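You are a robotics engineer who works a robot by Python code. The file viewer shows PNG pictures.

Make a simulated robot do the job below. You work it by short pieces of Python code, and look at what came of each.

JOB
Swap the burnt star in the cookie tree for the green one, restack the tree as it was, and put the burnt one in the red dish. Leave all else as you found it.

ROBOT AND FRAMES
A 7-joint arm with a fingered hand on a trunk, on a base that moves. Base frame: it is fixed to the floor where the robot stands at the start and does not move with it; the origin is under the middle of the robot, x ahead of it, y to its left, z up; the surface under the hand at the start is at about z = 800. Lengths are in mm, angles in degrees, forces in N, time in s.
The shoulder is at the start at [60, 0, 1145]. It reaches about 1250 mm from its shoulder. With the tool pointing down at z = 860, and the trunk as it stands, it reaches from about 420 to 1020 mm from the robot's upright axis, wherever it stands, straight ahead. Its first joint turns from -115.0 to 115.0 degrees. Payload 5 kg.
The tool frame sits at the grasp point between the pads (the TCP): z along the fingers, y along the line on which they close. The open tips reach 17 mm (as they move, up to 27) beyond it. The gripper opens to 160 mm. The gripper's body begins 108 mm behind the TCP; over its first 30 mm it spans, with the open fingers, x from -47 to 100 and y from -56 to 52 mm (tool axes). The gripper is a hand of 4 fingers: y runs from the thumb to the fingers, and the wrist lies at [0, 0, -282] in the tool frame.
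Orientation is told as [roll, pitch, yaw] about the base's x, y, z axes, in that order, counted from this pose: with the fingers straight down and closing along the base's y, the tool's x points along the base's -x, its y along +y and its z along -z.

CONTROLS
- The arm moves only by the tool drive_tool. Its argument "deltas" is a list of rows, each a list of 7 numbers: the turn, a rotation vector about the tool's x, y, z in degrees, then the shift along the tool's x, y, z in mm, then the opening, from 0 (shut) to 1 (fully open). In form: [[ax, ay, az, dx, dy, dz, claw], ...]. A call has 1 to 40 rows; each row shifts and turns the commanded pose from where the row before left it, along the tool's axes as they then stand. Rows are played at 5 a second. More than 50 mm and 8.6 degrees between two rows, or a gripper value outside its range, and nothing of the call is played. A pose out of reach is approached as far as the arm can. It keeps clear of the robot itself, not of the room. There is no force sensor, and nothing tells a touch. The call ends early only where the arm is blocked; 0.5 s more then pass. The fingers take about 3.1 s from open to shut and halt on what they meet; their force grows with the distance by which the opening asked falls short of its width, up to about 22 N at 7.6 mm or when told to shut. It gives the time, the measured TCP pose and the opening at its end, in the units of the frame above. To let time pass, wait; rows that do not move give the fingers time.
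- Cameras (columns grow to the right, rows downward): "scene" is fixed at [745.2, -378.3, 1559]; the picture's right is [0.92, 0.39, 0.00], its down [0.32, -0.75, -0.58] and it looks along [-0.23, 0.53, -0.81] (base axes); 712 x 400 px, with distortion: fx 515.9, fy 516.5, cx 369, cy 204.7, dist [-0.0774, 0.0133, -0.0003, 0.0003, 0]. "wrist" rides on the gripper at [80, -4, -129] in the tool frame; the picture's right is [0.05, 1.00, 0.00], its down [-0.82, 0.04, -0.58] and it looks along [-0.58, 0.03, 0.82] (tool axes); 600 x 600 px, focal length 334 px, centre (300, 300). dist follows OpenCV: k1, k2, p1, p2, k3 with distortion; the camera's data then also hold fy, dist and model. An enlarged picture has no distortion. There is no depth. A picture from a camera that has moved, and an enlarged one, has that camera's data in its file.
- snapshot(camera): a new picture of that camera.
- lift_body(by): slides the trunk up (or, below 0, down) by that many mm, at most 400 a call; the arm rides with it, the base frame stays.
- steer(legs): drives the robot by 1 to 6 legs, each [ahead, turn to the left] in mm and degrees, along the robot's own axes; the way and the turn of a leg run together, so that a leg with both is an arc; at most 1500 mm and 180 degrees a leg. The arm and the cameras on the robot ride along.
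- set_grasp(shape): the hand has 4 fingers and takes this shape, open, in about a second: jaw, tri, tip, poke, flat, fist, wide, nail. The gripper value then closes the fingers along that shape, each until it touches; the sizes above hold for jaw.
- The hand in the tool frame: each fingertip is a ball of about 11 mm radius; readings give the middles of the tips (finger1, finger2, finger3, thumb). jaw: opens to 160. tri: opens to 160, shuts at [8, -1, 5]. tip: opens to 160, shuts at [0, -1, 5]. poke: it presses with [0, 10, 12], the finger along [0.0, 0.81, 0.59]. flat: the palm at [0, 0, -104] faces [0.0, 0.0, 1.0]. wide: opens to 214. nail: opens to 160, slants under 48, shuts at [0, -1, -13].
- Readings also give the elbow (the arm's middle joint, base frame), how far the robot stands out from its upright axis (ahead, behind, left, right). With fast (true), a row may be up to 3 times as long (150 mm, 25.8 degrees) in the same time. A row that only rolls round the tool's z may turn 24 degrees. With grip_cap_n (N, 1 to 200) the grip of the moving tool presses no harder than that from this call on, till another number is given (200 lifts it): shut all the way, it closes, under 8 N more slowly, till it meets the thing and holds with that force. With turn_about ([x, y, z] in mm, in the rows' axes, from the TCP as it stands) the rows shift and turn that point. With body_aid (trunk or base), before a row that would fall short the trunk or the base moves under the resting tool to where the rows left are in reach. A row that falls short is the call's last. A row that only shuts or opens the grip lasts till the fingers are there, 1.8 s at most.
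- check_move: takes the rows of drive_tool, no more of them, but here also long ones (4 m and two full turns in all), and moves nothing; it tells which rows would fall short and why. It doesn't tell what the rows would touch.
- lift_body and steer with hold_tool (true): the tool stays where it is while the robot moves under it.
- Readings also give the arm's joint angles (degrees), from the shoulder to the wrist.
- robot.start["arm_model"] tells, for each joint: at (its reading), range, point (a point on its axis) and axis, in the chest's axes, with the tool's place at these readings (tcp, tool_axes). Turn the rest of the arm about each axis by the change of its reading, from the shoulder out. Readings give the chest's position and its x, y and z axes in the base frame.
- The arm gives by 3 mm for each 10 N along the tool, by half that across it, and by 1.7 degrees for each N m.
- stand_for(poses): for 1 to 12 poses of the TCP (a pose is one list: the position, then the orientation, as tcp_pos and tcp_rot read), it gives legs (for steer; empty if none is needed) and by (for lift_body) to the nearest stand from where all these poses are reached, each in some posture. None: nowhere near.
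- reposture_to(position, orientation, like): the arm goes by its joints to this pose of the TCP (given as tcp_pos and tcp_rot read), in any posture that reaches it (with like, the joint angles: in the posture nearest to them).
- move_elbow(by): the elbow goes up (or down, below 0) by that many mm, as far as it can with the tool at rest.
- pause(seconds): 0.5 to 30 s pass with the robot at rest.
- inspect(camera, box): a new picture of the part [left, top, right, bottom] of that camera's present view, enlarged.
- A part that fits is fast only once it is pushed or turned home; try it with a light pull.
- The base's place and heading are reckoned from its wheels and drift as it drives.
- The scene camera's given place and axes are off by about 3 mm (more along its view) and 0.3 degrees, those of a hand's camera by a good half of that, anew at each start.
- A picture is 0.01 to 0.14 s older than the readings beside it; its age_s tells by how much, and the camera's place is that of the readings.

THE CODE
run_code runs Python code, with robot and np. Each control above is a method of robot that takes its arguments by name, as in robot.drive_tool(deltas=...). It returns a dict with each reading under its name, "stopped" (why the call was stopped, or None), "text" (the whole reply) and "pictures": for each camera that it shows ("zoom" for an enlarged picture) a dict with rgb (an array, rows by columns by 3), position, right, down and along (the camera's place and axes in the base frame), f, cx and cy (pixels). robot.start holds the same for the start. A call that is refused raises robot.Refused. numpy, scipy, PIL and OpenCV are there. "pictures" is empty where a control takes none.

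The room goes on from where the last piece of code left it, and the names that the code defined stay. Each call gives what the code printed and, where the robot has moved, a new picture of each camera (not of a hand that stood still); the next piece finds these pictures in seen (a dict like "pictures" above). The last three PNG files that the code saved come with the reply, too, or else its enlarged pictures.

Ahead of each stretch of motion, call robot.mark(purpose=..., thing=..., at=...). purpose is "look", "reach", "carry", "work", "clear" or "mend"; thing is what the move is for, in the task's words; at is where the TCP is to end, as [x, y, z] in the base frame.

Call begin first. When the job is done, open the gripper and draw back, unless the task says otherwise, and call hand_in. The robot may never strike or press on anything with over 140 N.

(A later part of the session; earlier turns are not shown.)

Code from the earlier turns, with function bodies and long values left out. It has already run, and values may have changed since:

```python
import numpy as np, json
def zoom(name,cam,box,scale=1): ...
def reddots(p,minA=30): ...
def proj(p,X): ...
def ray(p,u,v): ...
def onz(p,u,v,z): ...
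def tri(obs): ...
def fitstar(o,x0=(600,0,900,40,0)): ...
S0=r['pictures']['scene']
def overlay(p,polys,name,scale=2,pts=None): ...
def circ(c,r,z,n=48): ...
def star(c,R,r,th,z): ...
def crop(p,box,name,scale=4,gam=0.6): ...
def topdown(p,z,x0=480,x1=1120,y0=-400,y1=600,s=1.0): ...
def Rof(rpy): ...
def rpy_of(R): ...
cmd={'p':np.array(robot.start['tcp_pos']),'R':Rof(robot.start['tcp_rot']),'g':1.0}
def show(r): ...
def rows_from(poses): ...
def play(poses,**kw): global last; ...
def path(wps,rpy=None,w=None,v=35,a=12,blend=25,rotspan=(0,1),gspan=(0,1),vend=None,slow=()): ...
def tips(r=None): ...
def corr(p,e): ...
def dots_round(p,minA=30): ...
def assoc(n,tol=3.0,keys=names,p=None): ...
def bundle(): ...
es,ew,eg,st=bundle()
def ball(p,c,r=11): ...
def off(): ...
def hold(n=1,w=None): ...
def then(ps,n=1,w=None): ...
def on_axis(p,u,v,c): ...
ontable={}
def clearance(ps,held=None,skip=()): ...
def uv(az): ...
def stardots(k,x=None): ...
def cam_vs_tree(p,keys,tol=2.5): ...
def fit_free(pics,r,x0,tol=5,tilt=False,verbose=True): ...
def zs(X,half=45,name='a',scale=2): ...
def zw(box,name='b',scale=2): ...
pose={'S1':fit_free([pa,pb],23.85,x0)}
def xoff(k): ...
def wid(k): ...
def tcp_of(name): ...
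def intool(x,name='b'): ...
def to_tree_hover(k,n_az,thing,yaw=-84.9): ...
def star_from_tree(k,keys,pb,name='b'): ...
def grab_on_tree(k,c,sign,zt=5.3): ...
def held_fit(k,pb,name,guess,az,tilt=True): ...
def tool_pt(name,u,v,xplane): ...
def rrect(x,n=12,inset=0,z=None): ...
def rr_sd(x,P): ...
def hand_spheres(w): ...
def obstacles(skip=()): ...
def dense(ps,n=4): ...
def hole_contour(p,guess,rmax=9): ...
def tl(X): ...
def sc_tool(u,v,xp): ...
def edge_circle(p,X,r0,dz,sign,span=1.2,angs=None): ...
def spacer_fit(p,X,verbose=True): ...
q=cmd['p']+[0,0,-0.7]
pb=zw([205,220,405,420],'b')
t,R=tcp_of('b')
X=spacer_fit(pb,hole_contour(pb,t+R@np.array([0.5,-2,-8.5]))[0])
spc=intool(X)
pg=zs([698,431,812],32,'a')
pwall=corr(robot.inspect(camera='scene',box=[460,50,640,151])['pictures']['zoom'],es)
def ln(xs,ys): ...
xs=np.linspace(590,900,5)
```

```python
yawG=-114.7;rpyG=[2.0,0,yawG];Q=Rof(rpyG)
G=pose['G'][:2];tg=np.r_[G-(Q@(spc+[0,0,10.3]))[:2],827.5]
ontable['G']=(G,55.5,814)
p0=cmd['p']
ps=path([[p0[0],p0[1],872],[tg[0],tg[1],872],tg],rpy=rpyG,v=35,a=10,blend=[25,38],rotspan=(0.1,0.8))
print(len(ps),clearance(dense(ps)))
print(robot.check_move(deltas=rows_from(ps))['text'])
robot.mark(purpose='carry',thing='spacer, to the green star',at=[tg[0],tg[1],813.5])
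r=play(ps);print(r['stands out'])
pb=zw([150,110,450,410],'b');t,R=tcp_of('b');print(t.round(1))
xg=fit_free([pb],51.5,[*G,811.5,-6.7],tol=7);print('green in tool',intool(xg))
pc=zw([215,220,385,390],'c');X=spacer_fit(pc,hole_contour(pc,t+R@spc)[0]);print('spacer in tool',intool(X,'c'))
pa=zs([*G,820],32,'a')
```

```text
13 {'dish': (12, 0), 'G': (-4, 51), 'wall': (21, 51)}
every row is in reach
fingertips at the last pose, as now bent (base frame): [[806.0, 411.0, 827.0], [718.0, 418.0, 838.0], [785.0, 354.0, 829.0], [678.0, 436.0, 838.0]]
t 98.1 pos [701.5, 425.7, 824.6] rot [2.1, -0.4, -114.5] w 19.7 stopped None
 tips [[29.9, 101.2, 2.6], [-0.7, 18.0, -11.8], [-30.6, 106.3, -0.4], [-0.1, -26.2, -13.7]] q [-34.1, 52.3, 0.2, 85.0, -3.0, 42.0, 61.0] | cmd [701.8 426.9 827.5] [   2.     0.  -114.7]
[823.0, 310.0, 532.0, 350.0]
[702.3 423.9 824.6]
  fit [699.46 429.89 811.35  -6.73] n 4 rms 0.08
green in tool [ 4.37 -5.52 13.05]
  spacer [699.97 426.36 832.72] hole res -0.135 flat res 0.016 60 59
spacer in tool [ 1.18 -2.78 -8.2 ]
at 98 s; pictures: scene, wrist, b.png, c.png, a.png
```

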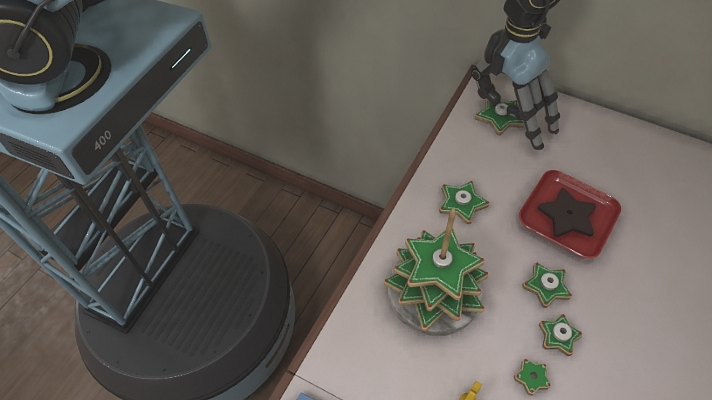

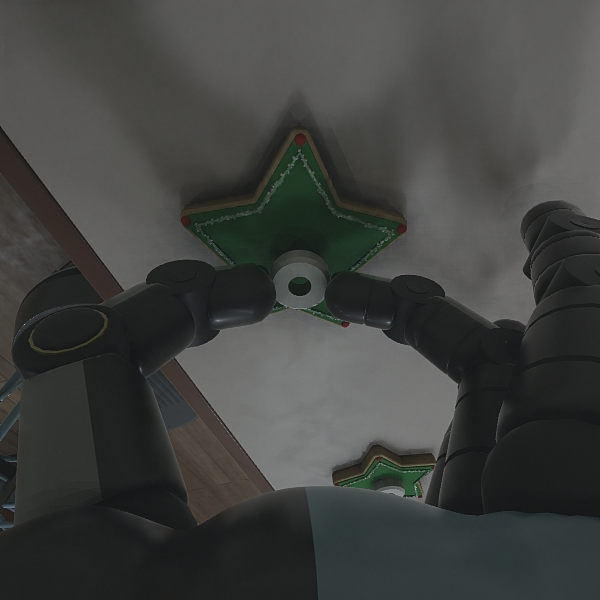

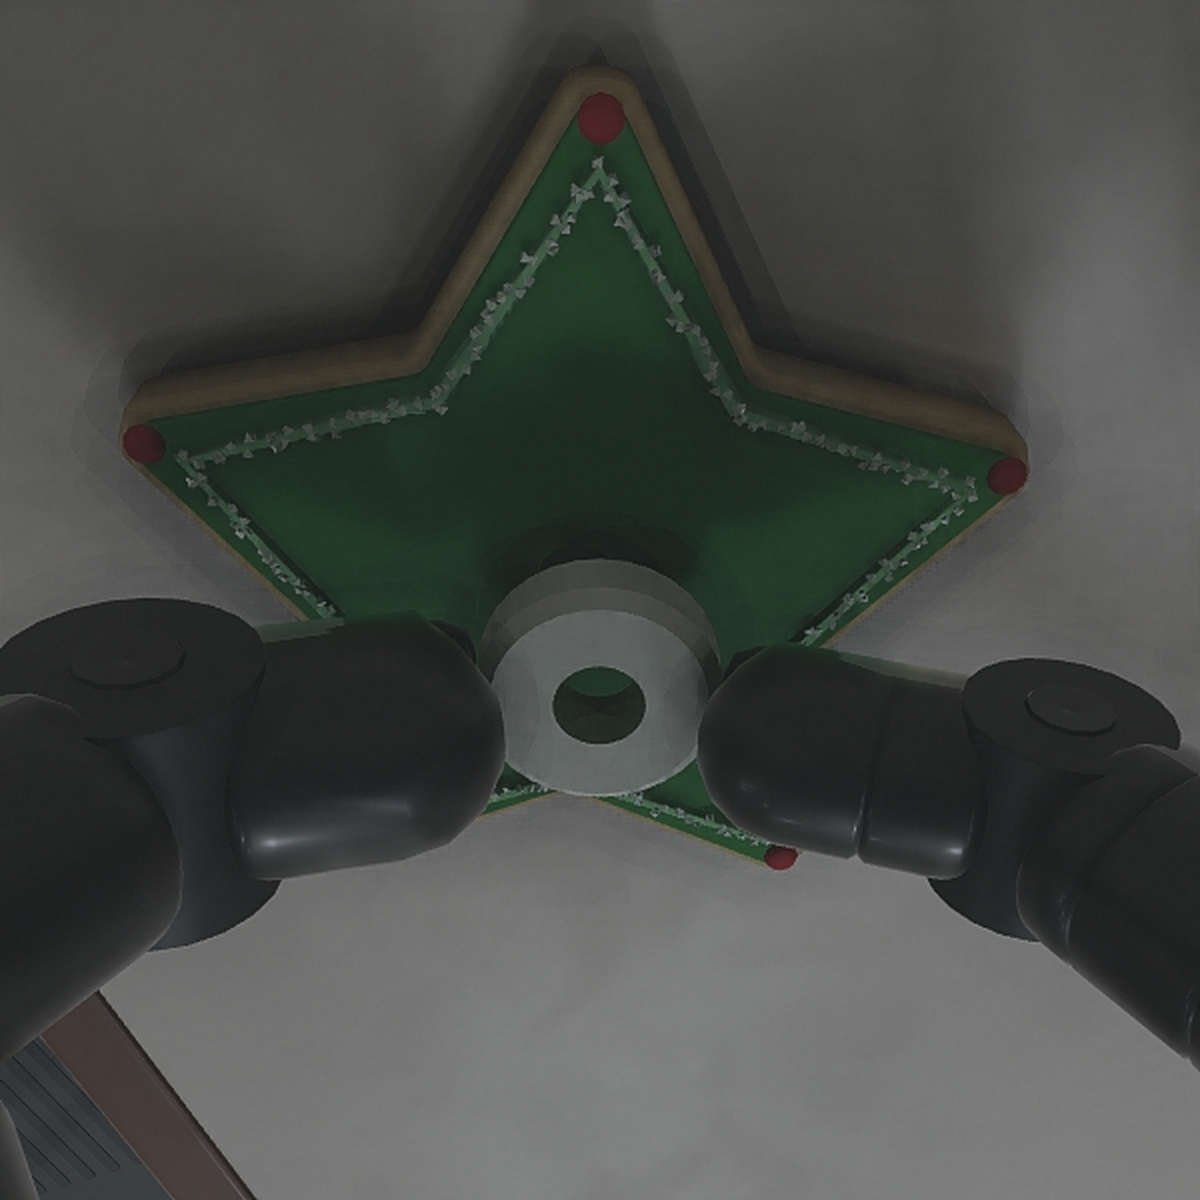

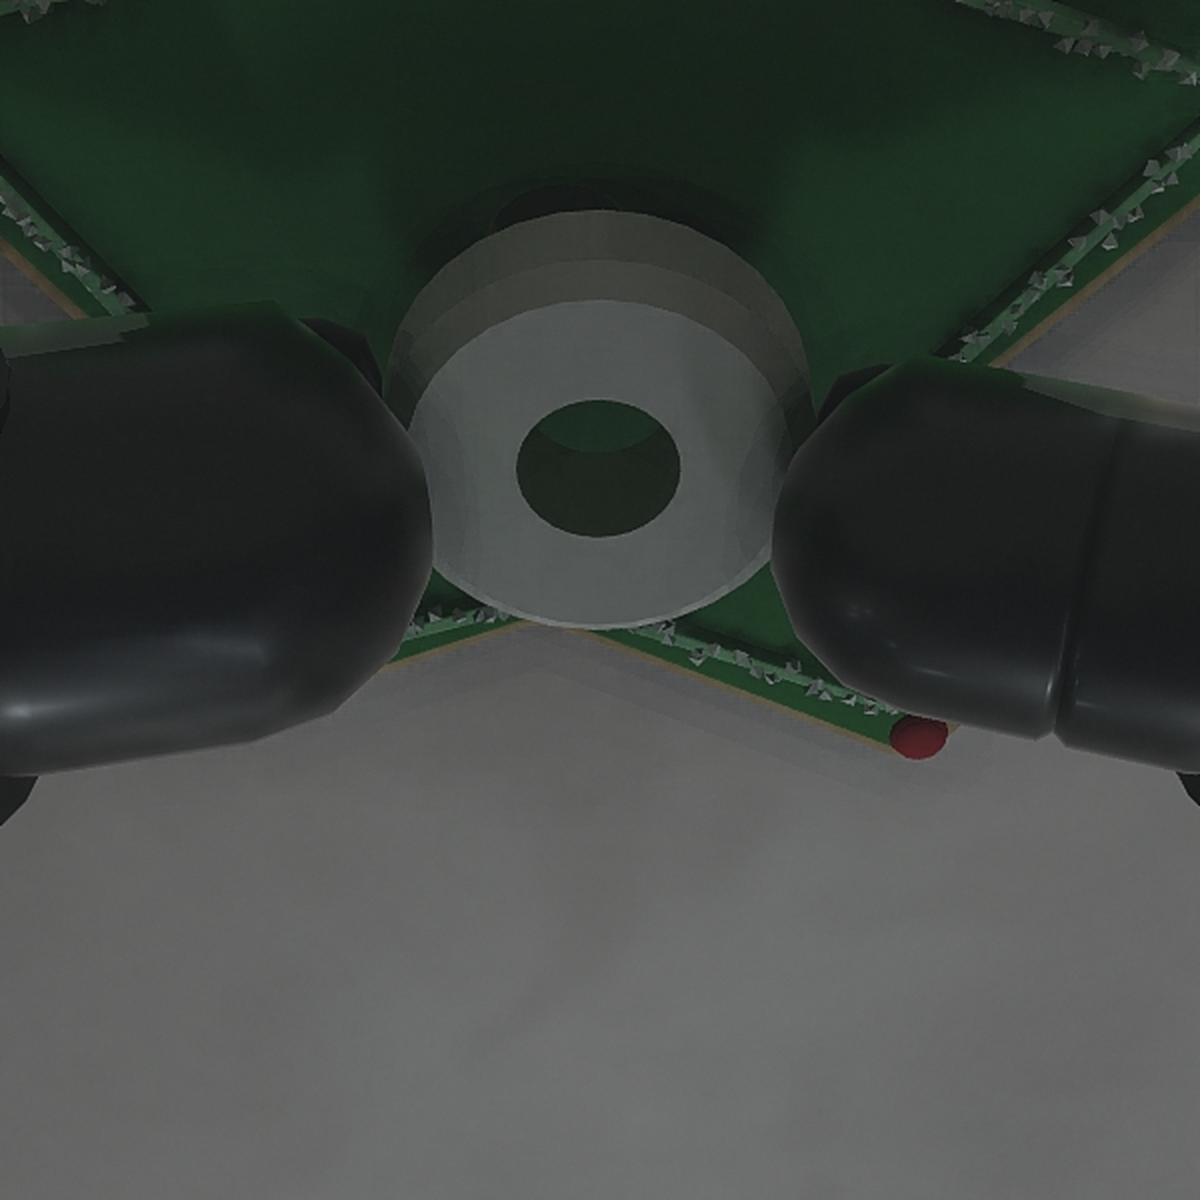

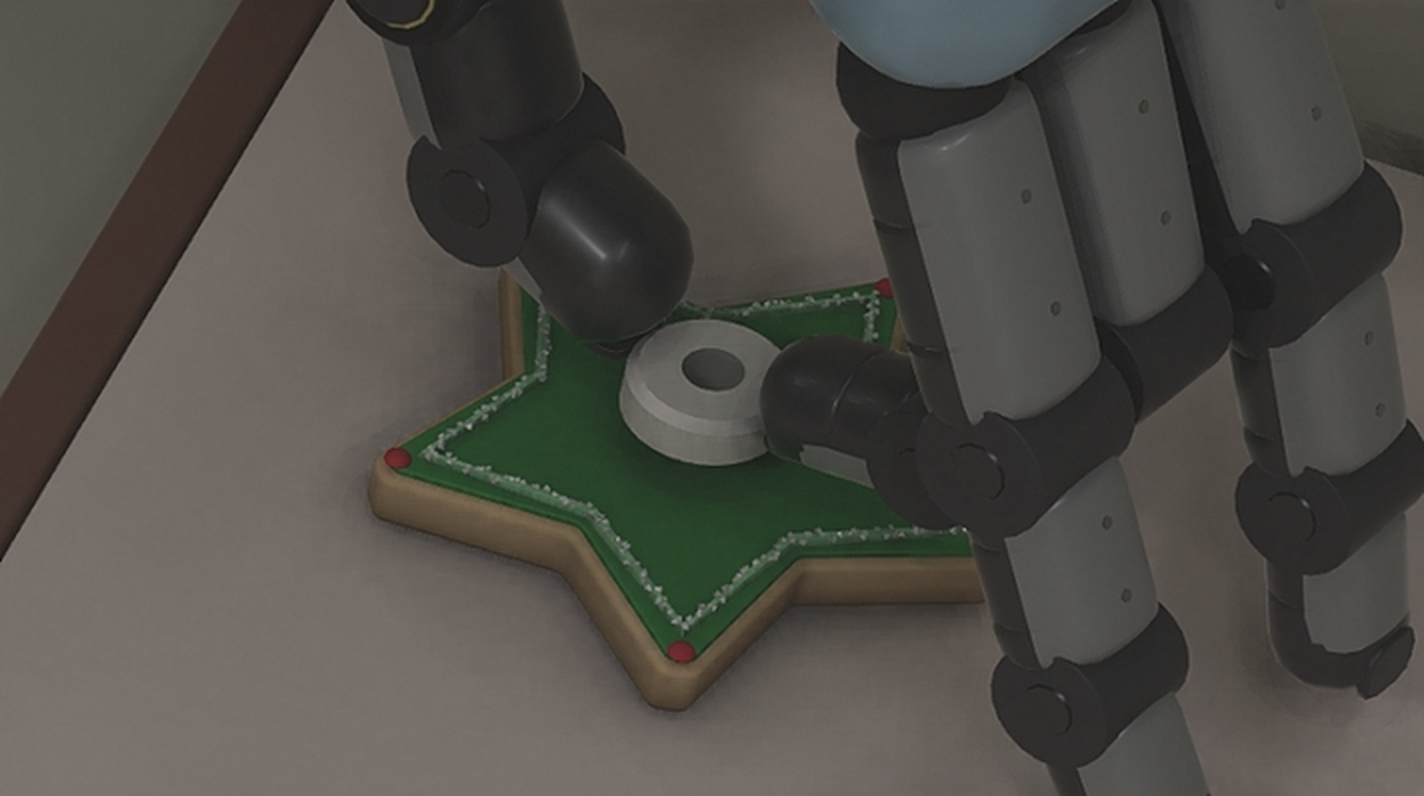

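```python
def rel_cam(p,star_x,r,name=None):
    """shift the camera so that it sees the star where star_x says"""
    x=fit_free([p],r,star_x[:4],tol=7,verbose=False)
    q=dict(p);q['position']=p['position']+(np.array(star_x[:3])-x[:3]);return q
pa2=dict(pa);xa=pose['G'].copy();pa2['position']=pa['position']+(xg[:3]-xa[:3])
hs=hole_contour(pa2,np.r_[X[:2],832.3])[0];hw=hole_contour(pc,X)[0]
Xt,e=tri([(pa2,*proj(pa2,hs)[0]),(pc,*proj(pc,hw)[0])]);print(Xt.round(2),e,intool(Xt,'c'))
spc=(intool(Xt,'c')+intool(X,'c'))/2
d=intool(xg)+[0,0,0.9]-(spc+[0,0,10.3]);print('move in tool',d)
db=cmd['R']@d;p0=cmd['p']
ps=path([p0+[db[0],db[1],-5],p0+db+[0,0,1.1]],v=5,a=4,blend=3,slow=[(-4,0,2.5)])
r=play(ps)
pb=zw([150,110,450,410],'b');t,R=tcp_of('b');print(t.round(1))
xg=fit_free([pb],51.5,[*G,811.5,-6.7],tol=7);print('green in tool',intool(xg),'spacer bottom',spc+[0,0,10.3])
pc=zw([215,220,385,390],'c')
```

```text
[699.5  424.88 830.17] [np.float64(0.12609484289811587), np.float64(0.1260948428983121)] [-0.34 -2.69 -5.63]
move in tool [ 3.95  -2.785 10.565]
t 99.2 pos [701.1, 431.0, 816.8] rot [2.1, -0.4, -114.5] w 19.9 stopped None
 tips [[29.9, 101.2, 2.6], [-0.7, 18.0, -11.8], [-30.6, 106.3, -0.4], [-0.1, -26.2, -13.7]] q [-34.5, 53.2, 0.1, 84.5, -3.0, 41.5, 61.3] | cmd [701.3 431.5 817.9] [   2.     0.  -114.7]
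[702.1 429.  815.8]
  fit [700.05 430.43 811.3   -6.7 ] n 5 rms 0.09
green in tool [ 0.5  -2.65  4.45] spacer bottom [ 0.42  -2.735  3.385]
at 99 s; pictures: scene, wrist, b.png, c.png
```

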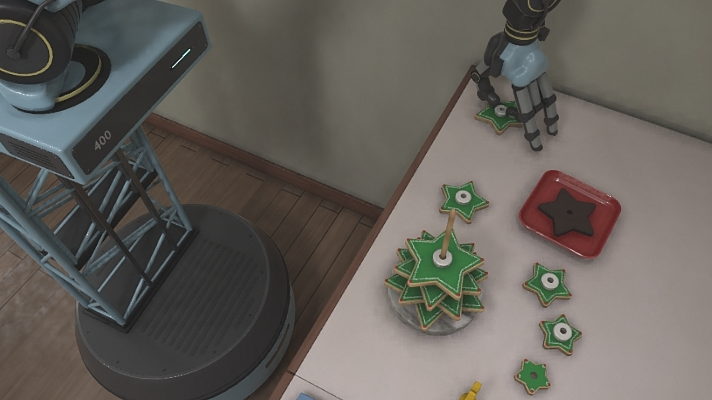

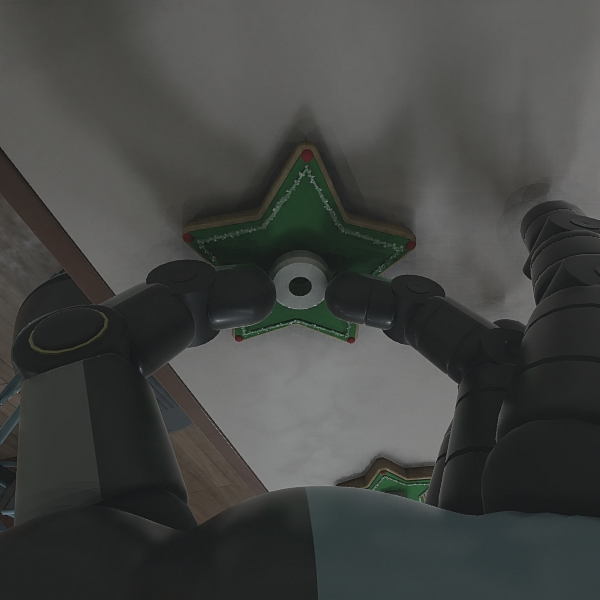

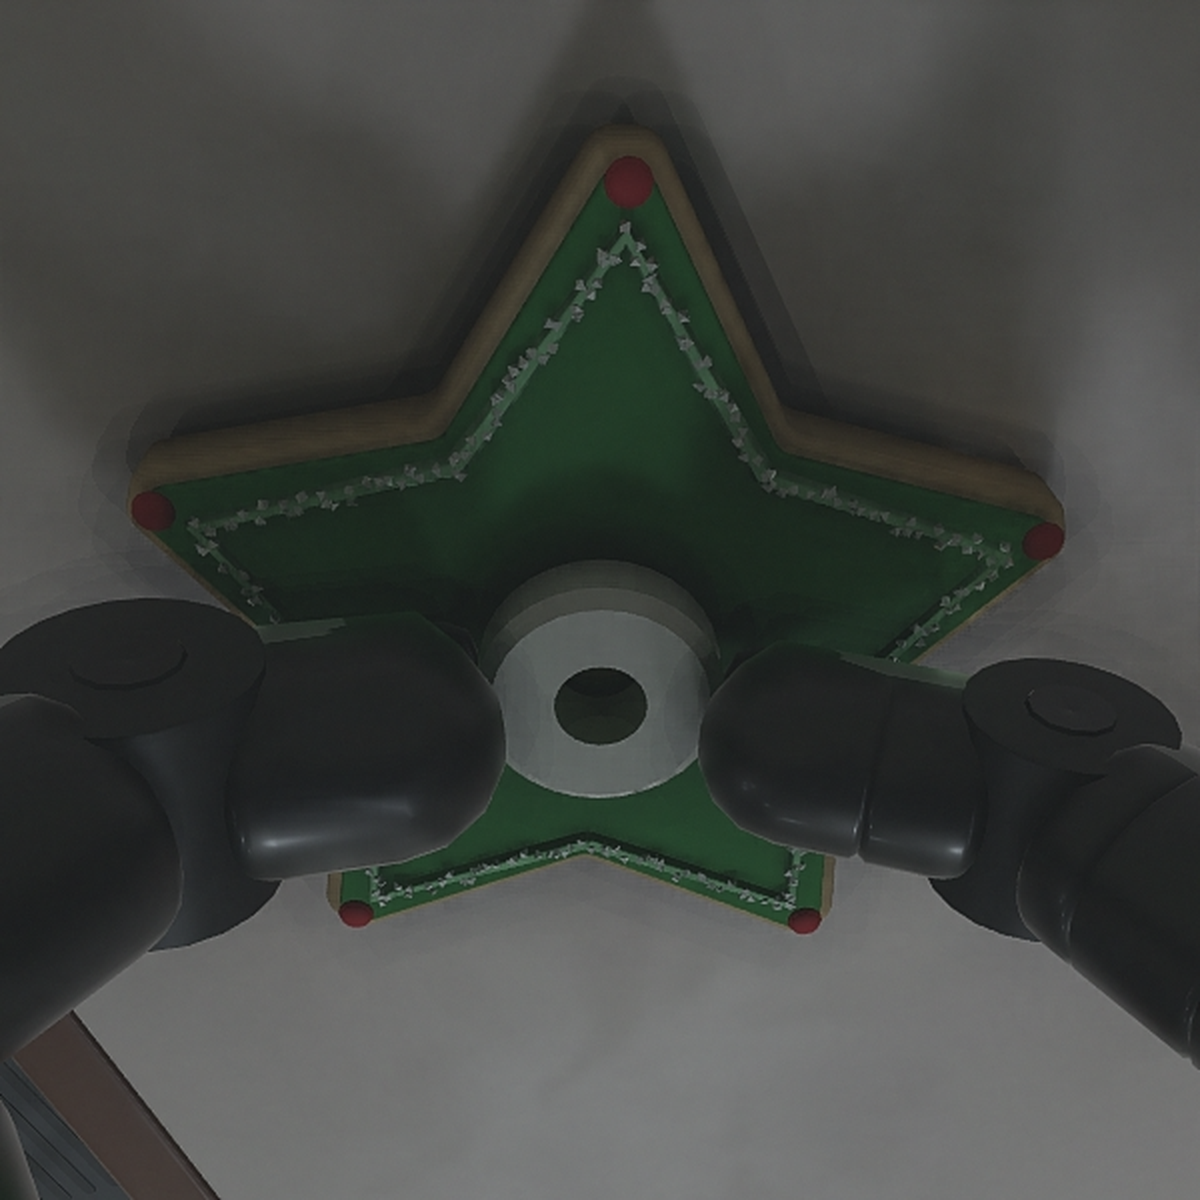

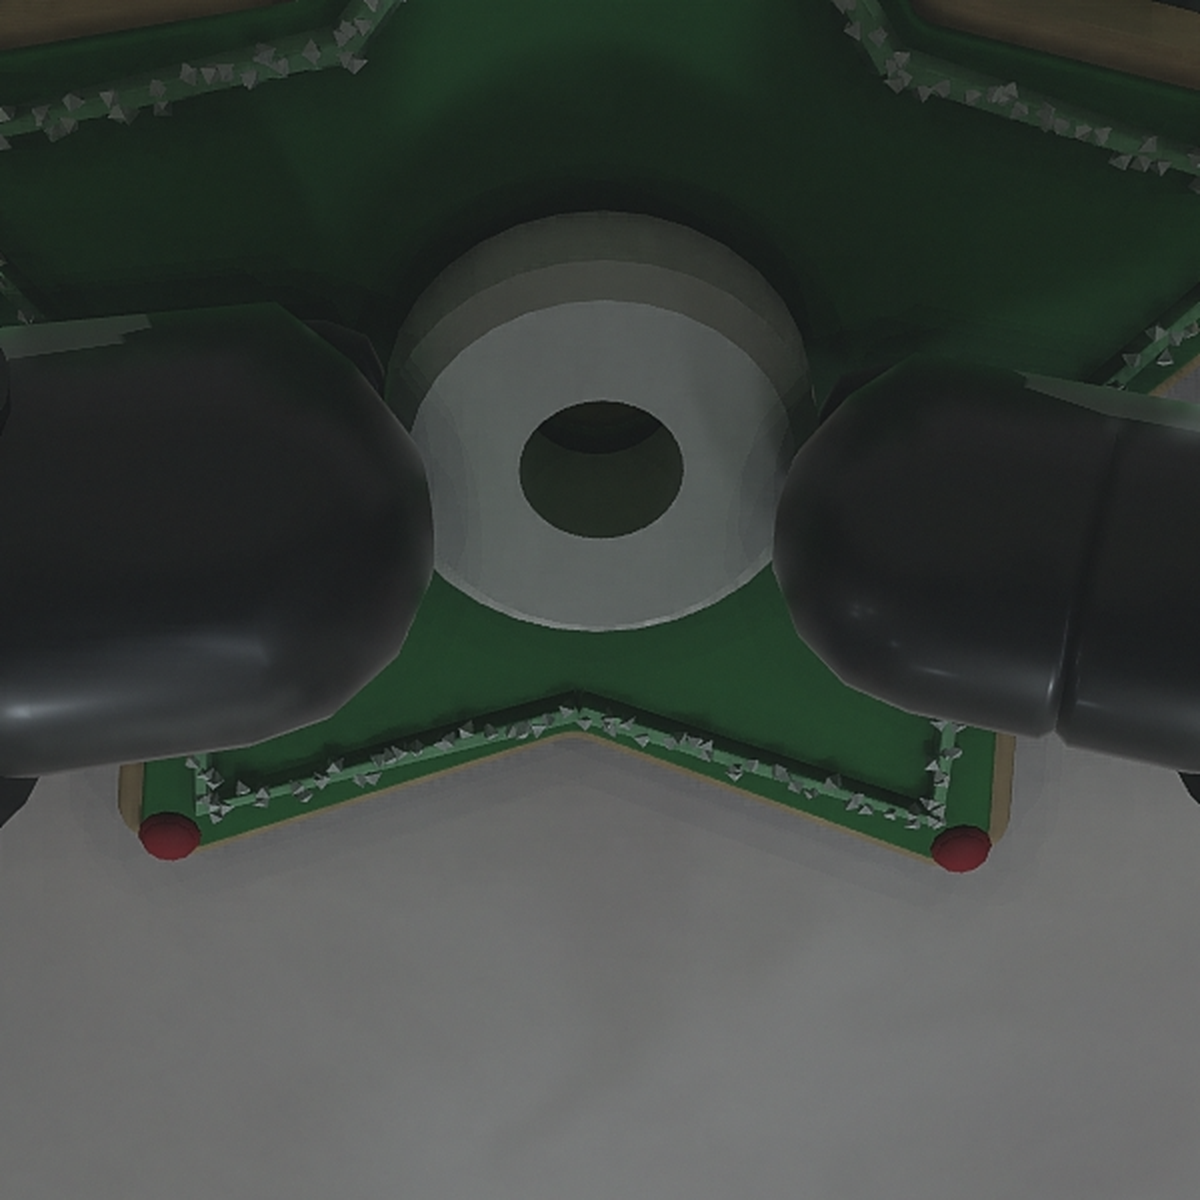

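```python
q=cmd['p']+[0,0,-1.0]
robot.mark(purpose='clear',thing='spacer on the green star',at=[q[0],q[1],815])
r=play([(q,cmd['R'],cmd['g']),(q,cmd['R'],40/160)])
pb=zw([150,110,450,410],'b');t,R=tcp_of('b');print(t.round(1))
xg=fit_free([pb],51.5,[*G,811.5,-6.7],tol=7);print('green in tool',intool(xg))
pc=zw([215,220,385,390],'c');h=hole_contour(pc,xg[:3]+[0,0,9.4]);print('spacer off',(h[0]-xg[:3]).round(2),h[1])
pa=zs([*G,820],32,'a')
```

```text
t 101.0 pos [701.0, 430.9, 814.7] rot [2.1, -0.4, -114.5] w 39.8 stopped None
 tips [[29.8, 123.4, -14.2], [-0.4, 30.8, -11.4], [-30.2, 123.2, -13.1], [0.2, -33.2, -14.0]] q [-34.5, 53.4, 0.1, 84.4, -3.0, 41.4, 61.3] | cmd [701.3 431.5 816.9] [   2.     0.  -114.7]
[701.4 430.3 811.9]
  fit [699.2  431.33 809.66  -6.62] n 4 rms 0.04
green in tool [ 0.02 -2.55  2.19]
spacer off [-0.36 -0.95  9.4 ] 5.151685393361731
at 101 s; pictures: scene, wrist, b.png, c.png, a.png
```

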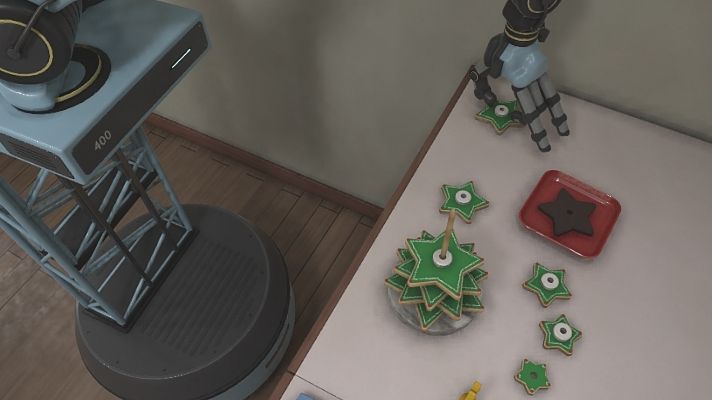

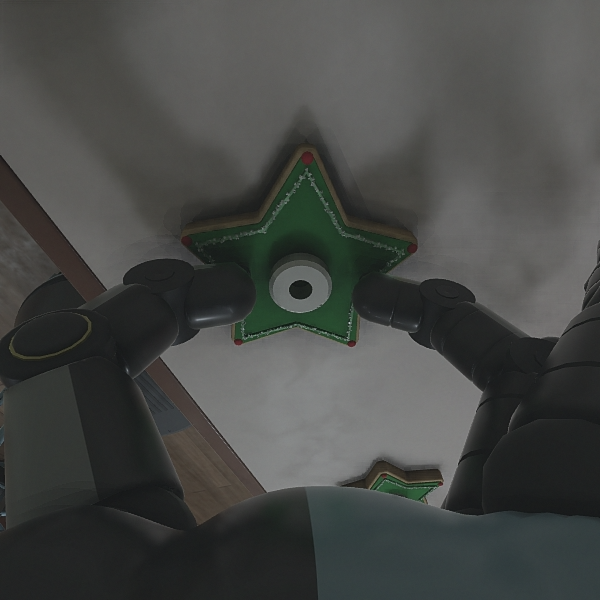

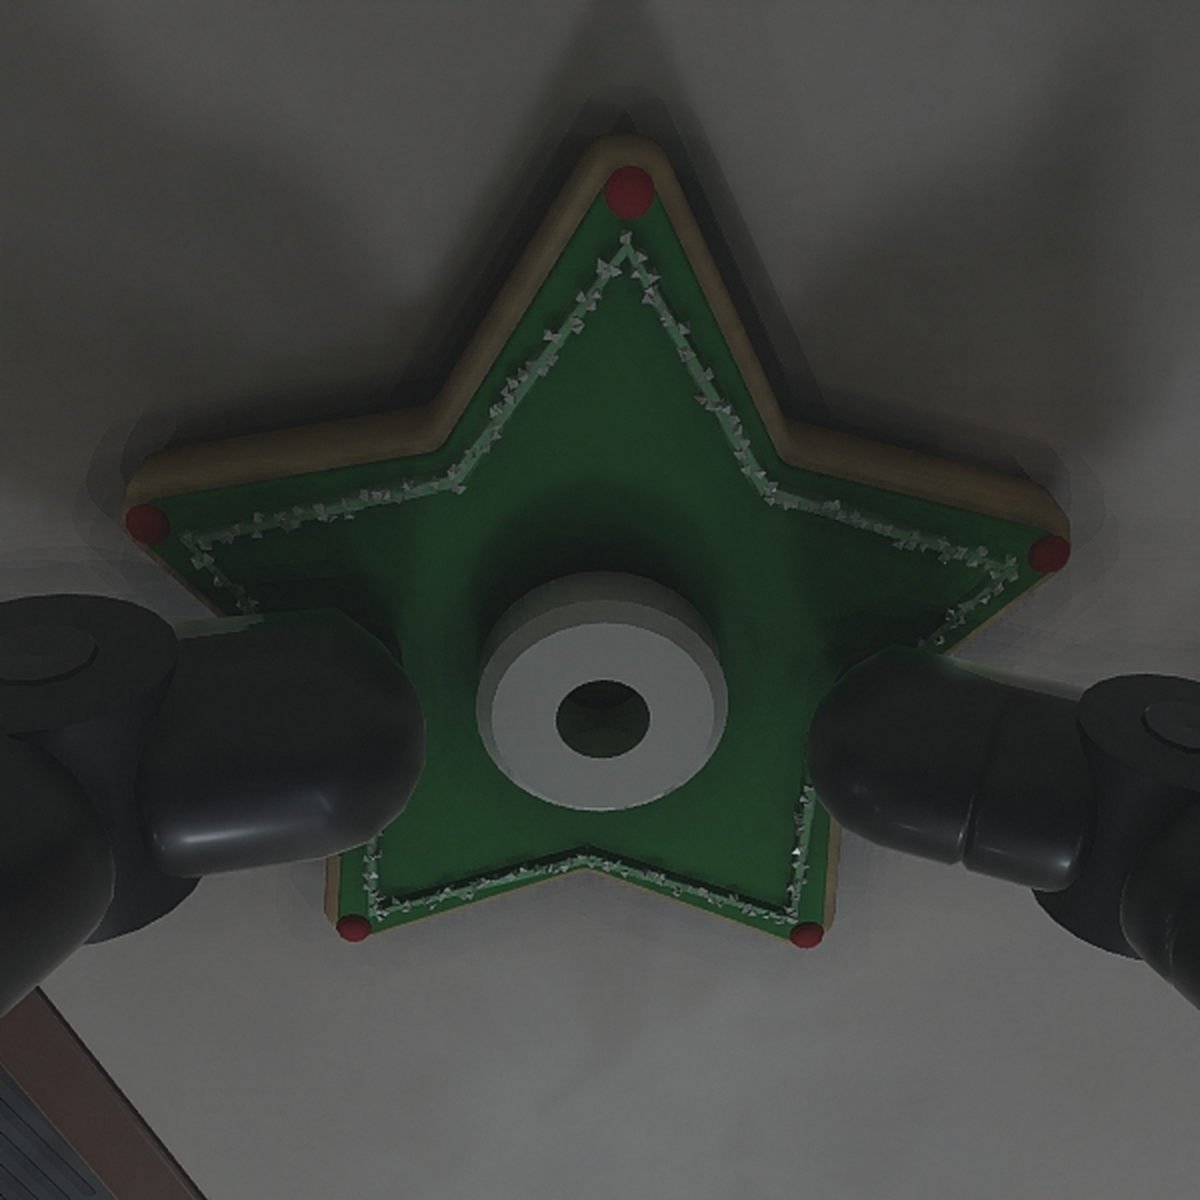

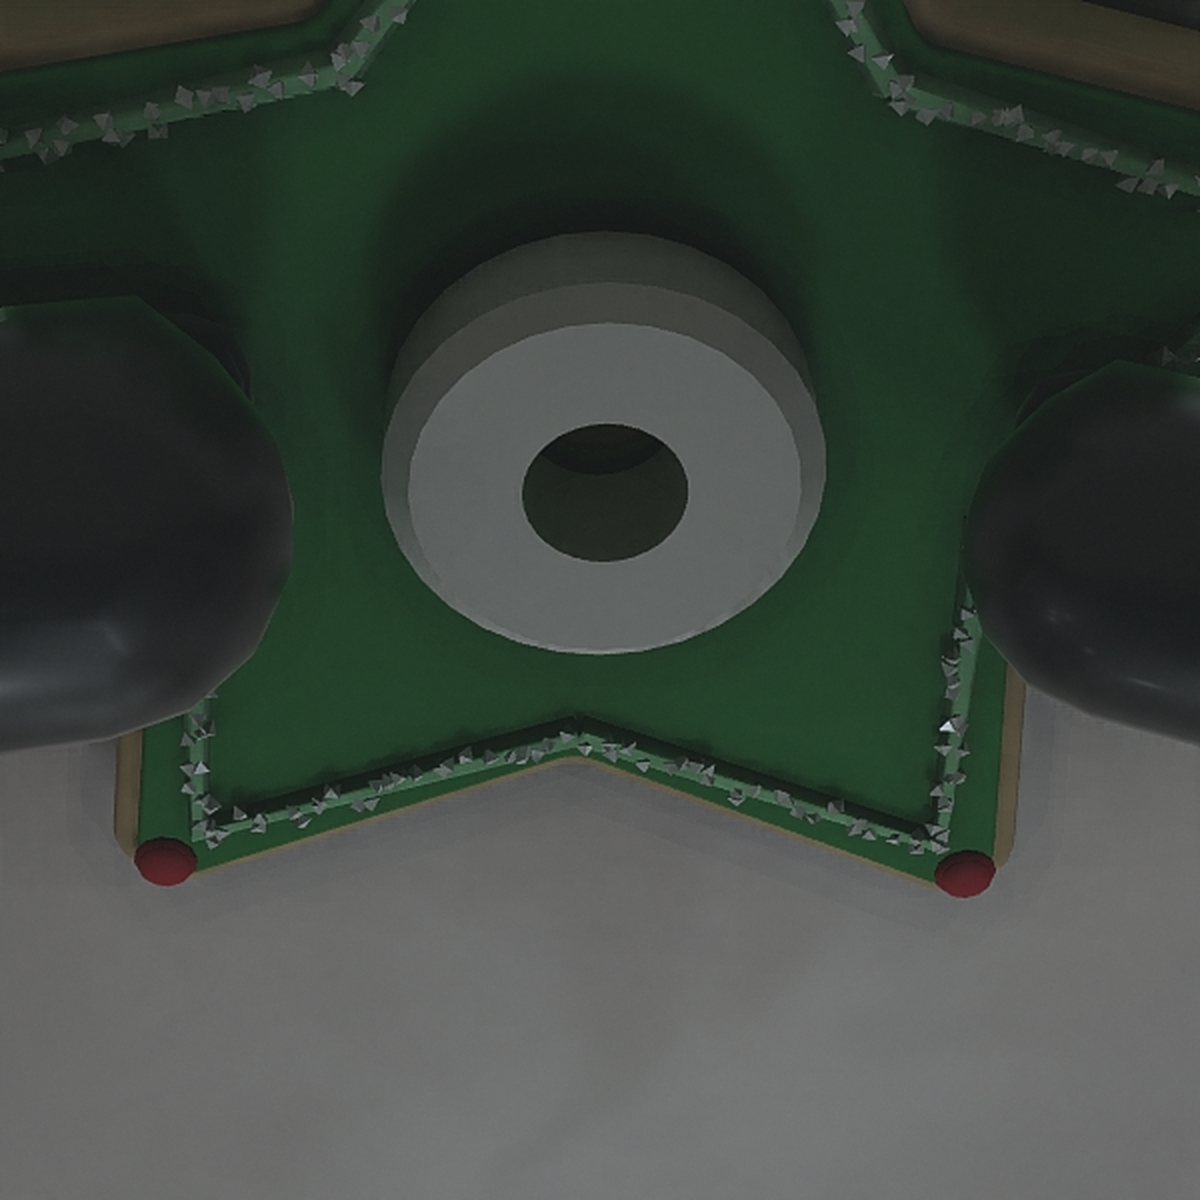

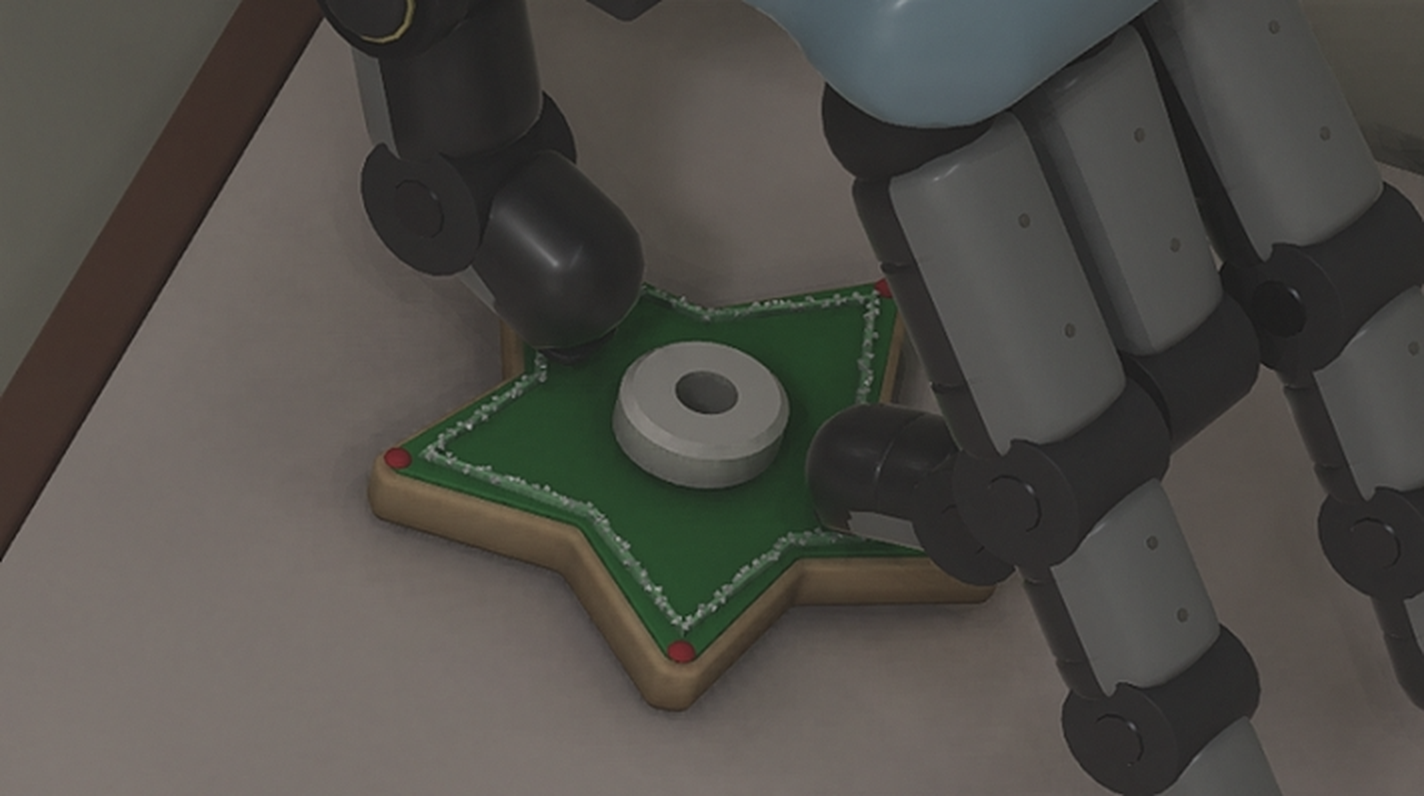

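```python
rpyG=[0,0,-114.6];Q=Rof(rpyG)
Gc=cmd['p']+cmd['R']@intool(xg)      # the star in commanded coordinates
tg=Gc-Q@np.array([xoff('G'),-0.8,7.0]);print(Gc.round(1),tg.round(1))
robot.mark(purpose='reach',thing='green star',at=[tg[0],tg[1],819])
p0=cmd['p']
r=play(path([[p0[0],p0[1],846],[tg[0],tg[1],849]],rpy=rpyG,v=18,a=8,blend=12,slow=[(0,5,5)],rotspan=(0.3,1)))
last=robot.set_grasp(shape='tip');cmd['g']=1.0;show(last)
zz=np.linspace(849,tg[2]+6,10)[1:];ww=np.linspace(160,74,10)[1:]
r=play([(np.r_[tg[:2],z],Q,w/160) for z,w in zip(zz,ww)],grip_cap_n=10)
pb=zw([150,100,460,410],'b');t,R=tcp_of('b');print(t.round(1))
xg=fit_free([pb],51.5,[*G,811.5,-6.7],tol=7);print('green in tool',intool(xg))
```

```text
[699.1 432.5 814.7] [694.1 419.8 821.7]
t 102.3 pos [693.9, 419.8, 846.9] rot [0.2, 0.0, -114.5] w 39.8 stopped None
 tips [[30.3, 125.5, -14.6], [-0.4, 30.8, -11.4], [-30.6, 124.7, -15.4], [0.2, -33.2, -14.0]] q [-32.7, 50.1, 1.4, 86.4, -1.8, 43.5, 59.4] | cmd [694.1 419.8 849. ] [   0.     0.  -114.6]
t 103.2 pos [694.1, 419.7, 846.7] rot [0.2, -0.1, -114.5] w 158.4 stopped None
 tips [[30.3, 125.5, -14.6], [0.0, 86.3, 6.9], [-30.6, 124.7, -15.4], [-0.2, -91.1, 5.1]] q [-32.7, 50.2, 1.4, 86.3, -1.8, 43.6, 59.4] | cmd [694.1 419.8 849. ] [   0.     0.  -114.6]
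t 105.5 pos [693.6, 419.0, 824.3] rot [0.2, -0.1, -114.5] w 78.7 stopped None
 tips [[29.8, 123.6, -12.9], [0.6, 49.4, 6.1], [-29.6, 121.4, -13.6], [0.5, -52.9, 3.7]] q [-32.7, 51.8, 1.3, 86.2, -1.8, 42.1, 59.4] | cmd [694.1 419.8 827.7] [   0.     0.  -114.6]
[693.9 419.7 824.6]
  fit [699.65 432.13 811.25  -6.65] n 5 rms 0.04
green in tool [13.7  -0.04 13.27]
at 105 s; pictures: scene, wrist, b.png
```

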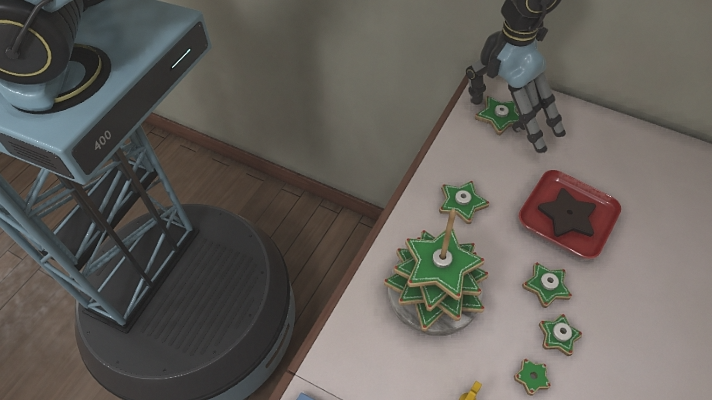

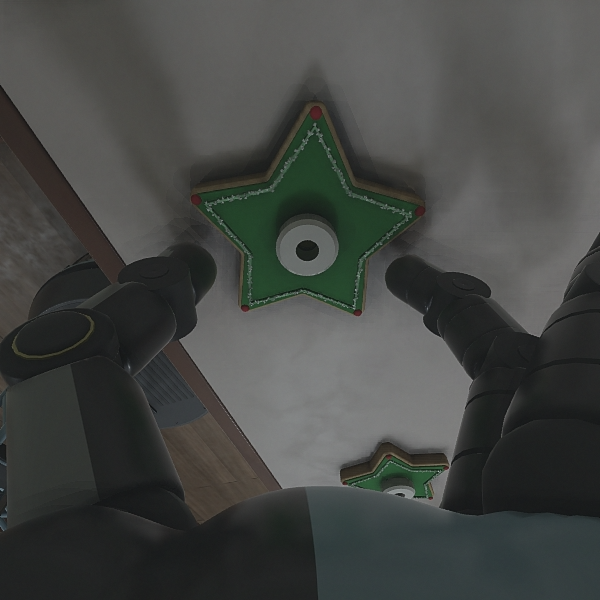

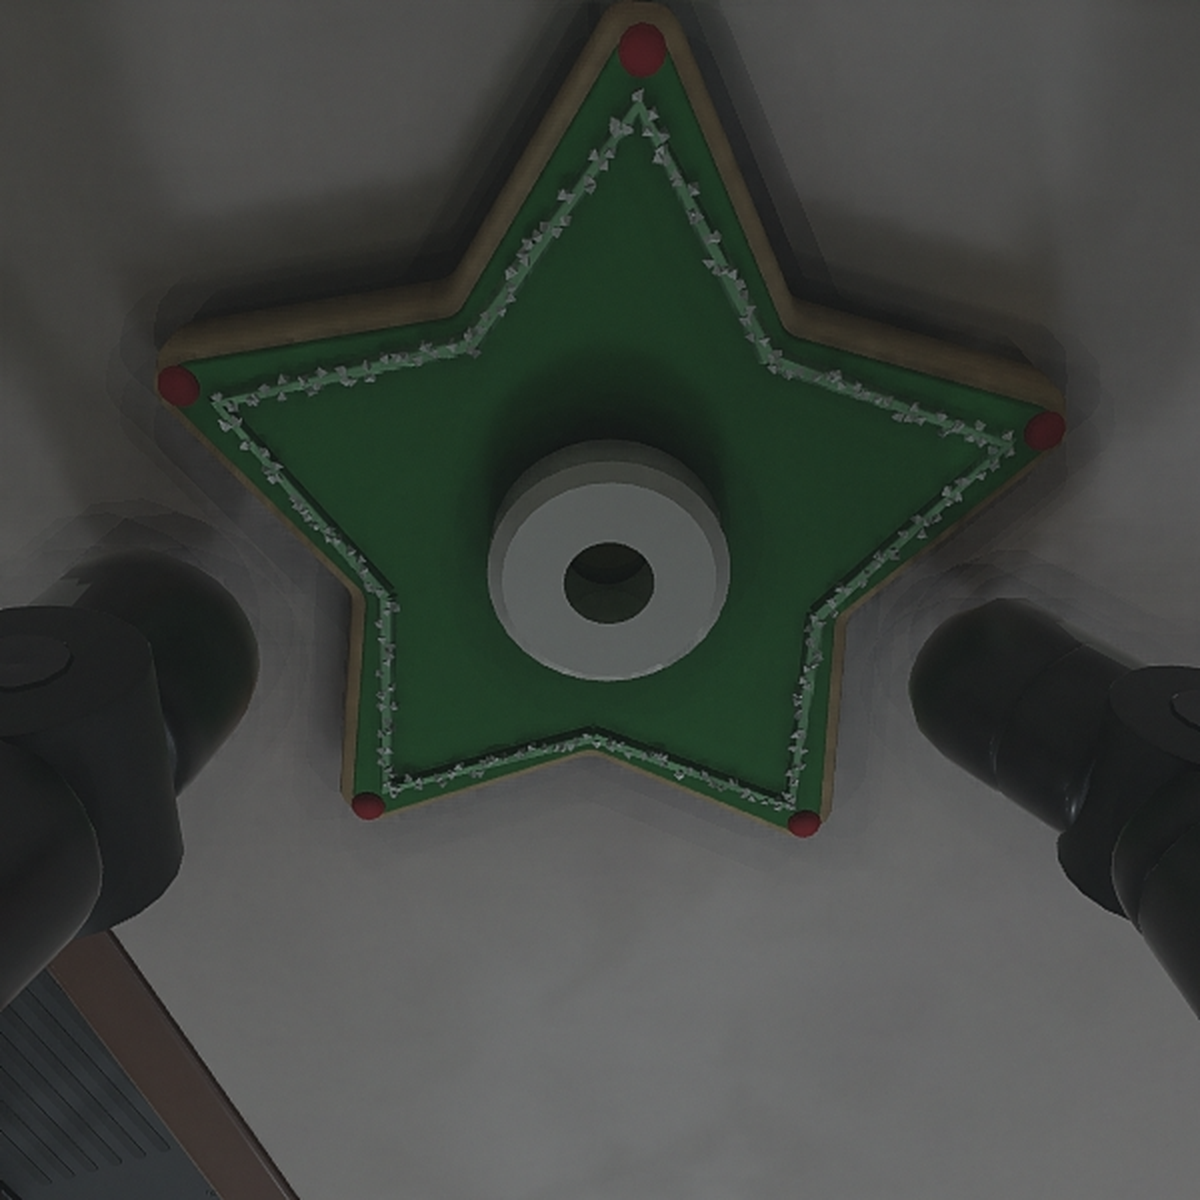

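```python
c=intool(xg);tg=cmd['p']+cmd['R']@(c-np.array([xoff('G'),-0.7,7.0]))
ps=path([tg],w=70,v=4,a=4)
r=play(then(ps,1,wid('G')-12),grip_cap_n=10)
pb=zw([150,100,460,410],'a');x,c=held_fit('G',pb,'a',[13.6,-.7,7],-6.6)
robot.mark(purpose='carry',thing='green star',at=[700,-14,934])
r=play(path([cmd['p']+[0,0,16]],v=6,a=4))
pb=zw([150,100,460,410],'b');x,c=held_fit('G',pb,'b',c,-6.6)
```

```text
t 107.4 pos [693.9, 419.0, 817.6] rot [0.2, 0.0, -114.5] w 58.8 stopped None
 tips [[29.0, 112.5, -6.1], [-0.4, 37.2, 6.4], [-30.4, 113.6, -5.0], [-0.4, -43.6, 4.0]] q [-32.7, 52.3, 1.3, 86.2, -1.8, 41.6, 59.3] | cmd [694.8 419.6 821.4] [   0.     0.  -114.6]
  fit [699.05 431.12 811.49  -6.9   -0.22   0.02] n 5 rms 0.07
  in tool [14.13 -1.78  6.55]
t 108.5 pos [693.7, 419.0, 835.1] rot [0.2, 0.0, -114.5] w 58.6 stopped None
 tips [[30.2, 98.9, 3.4], [-0.4, 37.2, 6.4], [-30.3, 94.9, 4.3], [-0.4, -43.6, 4.0]] q [-32.7, 51.0, 1.2, 86.2, -1.7, 42.7, 59.2] | cmd [694.8 419.6 837.4] [   0.     0.  -114.6]
  fit [700.7  430.38 826.3   -6.86  -1.96   0.86] n 5 rms 0.06
  in tool [14.01 -1.74  7.23]
at 109 s; pictures: scene, wrist, a.png, b.png
```

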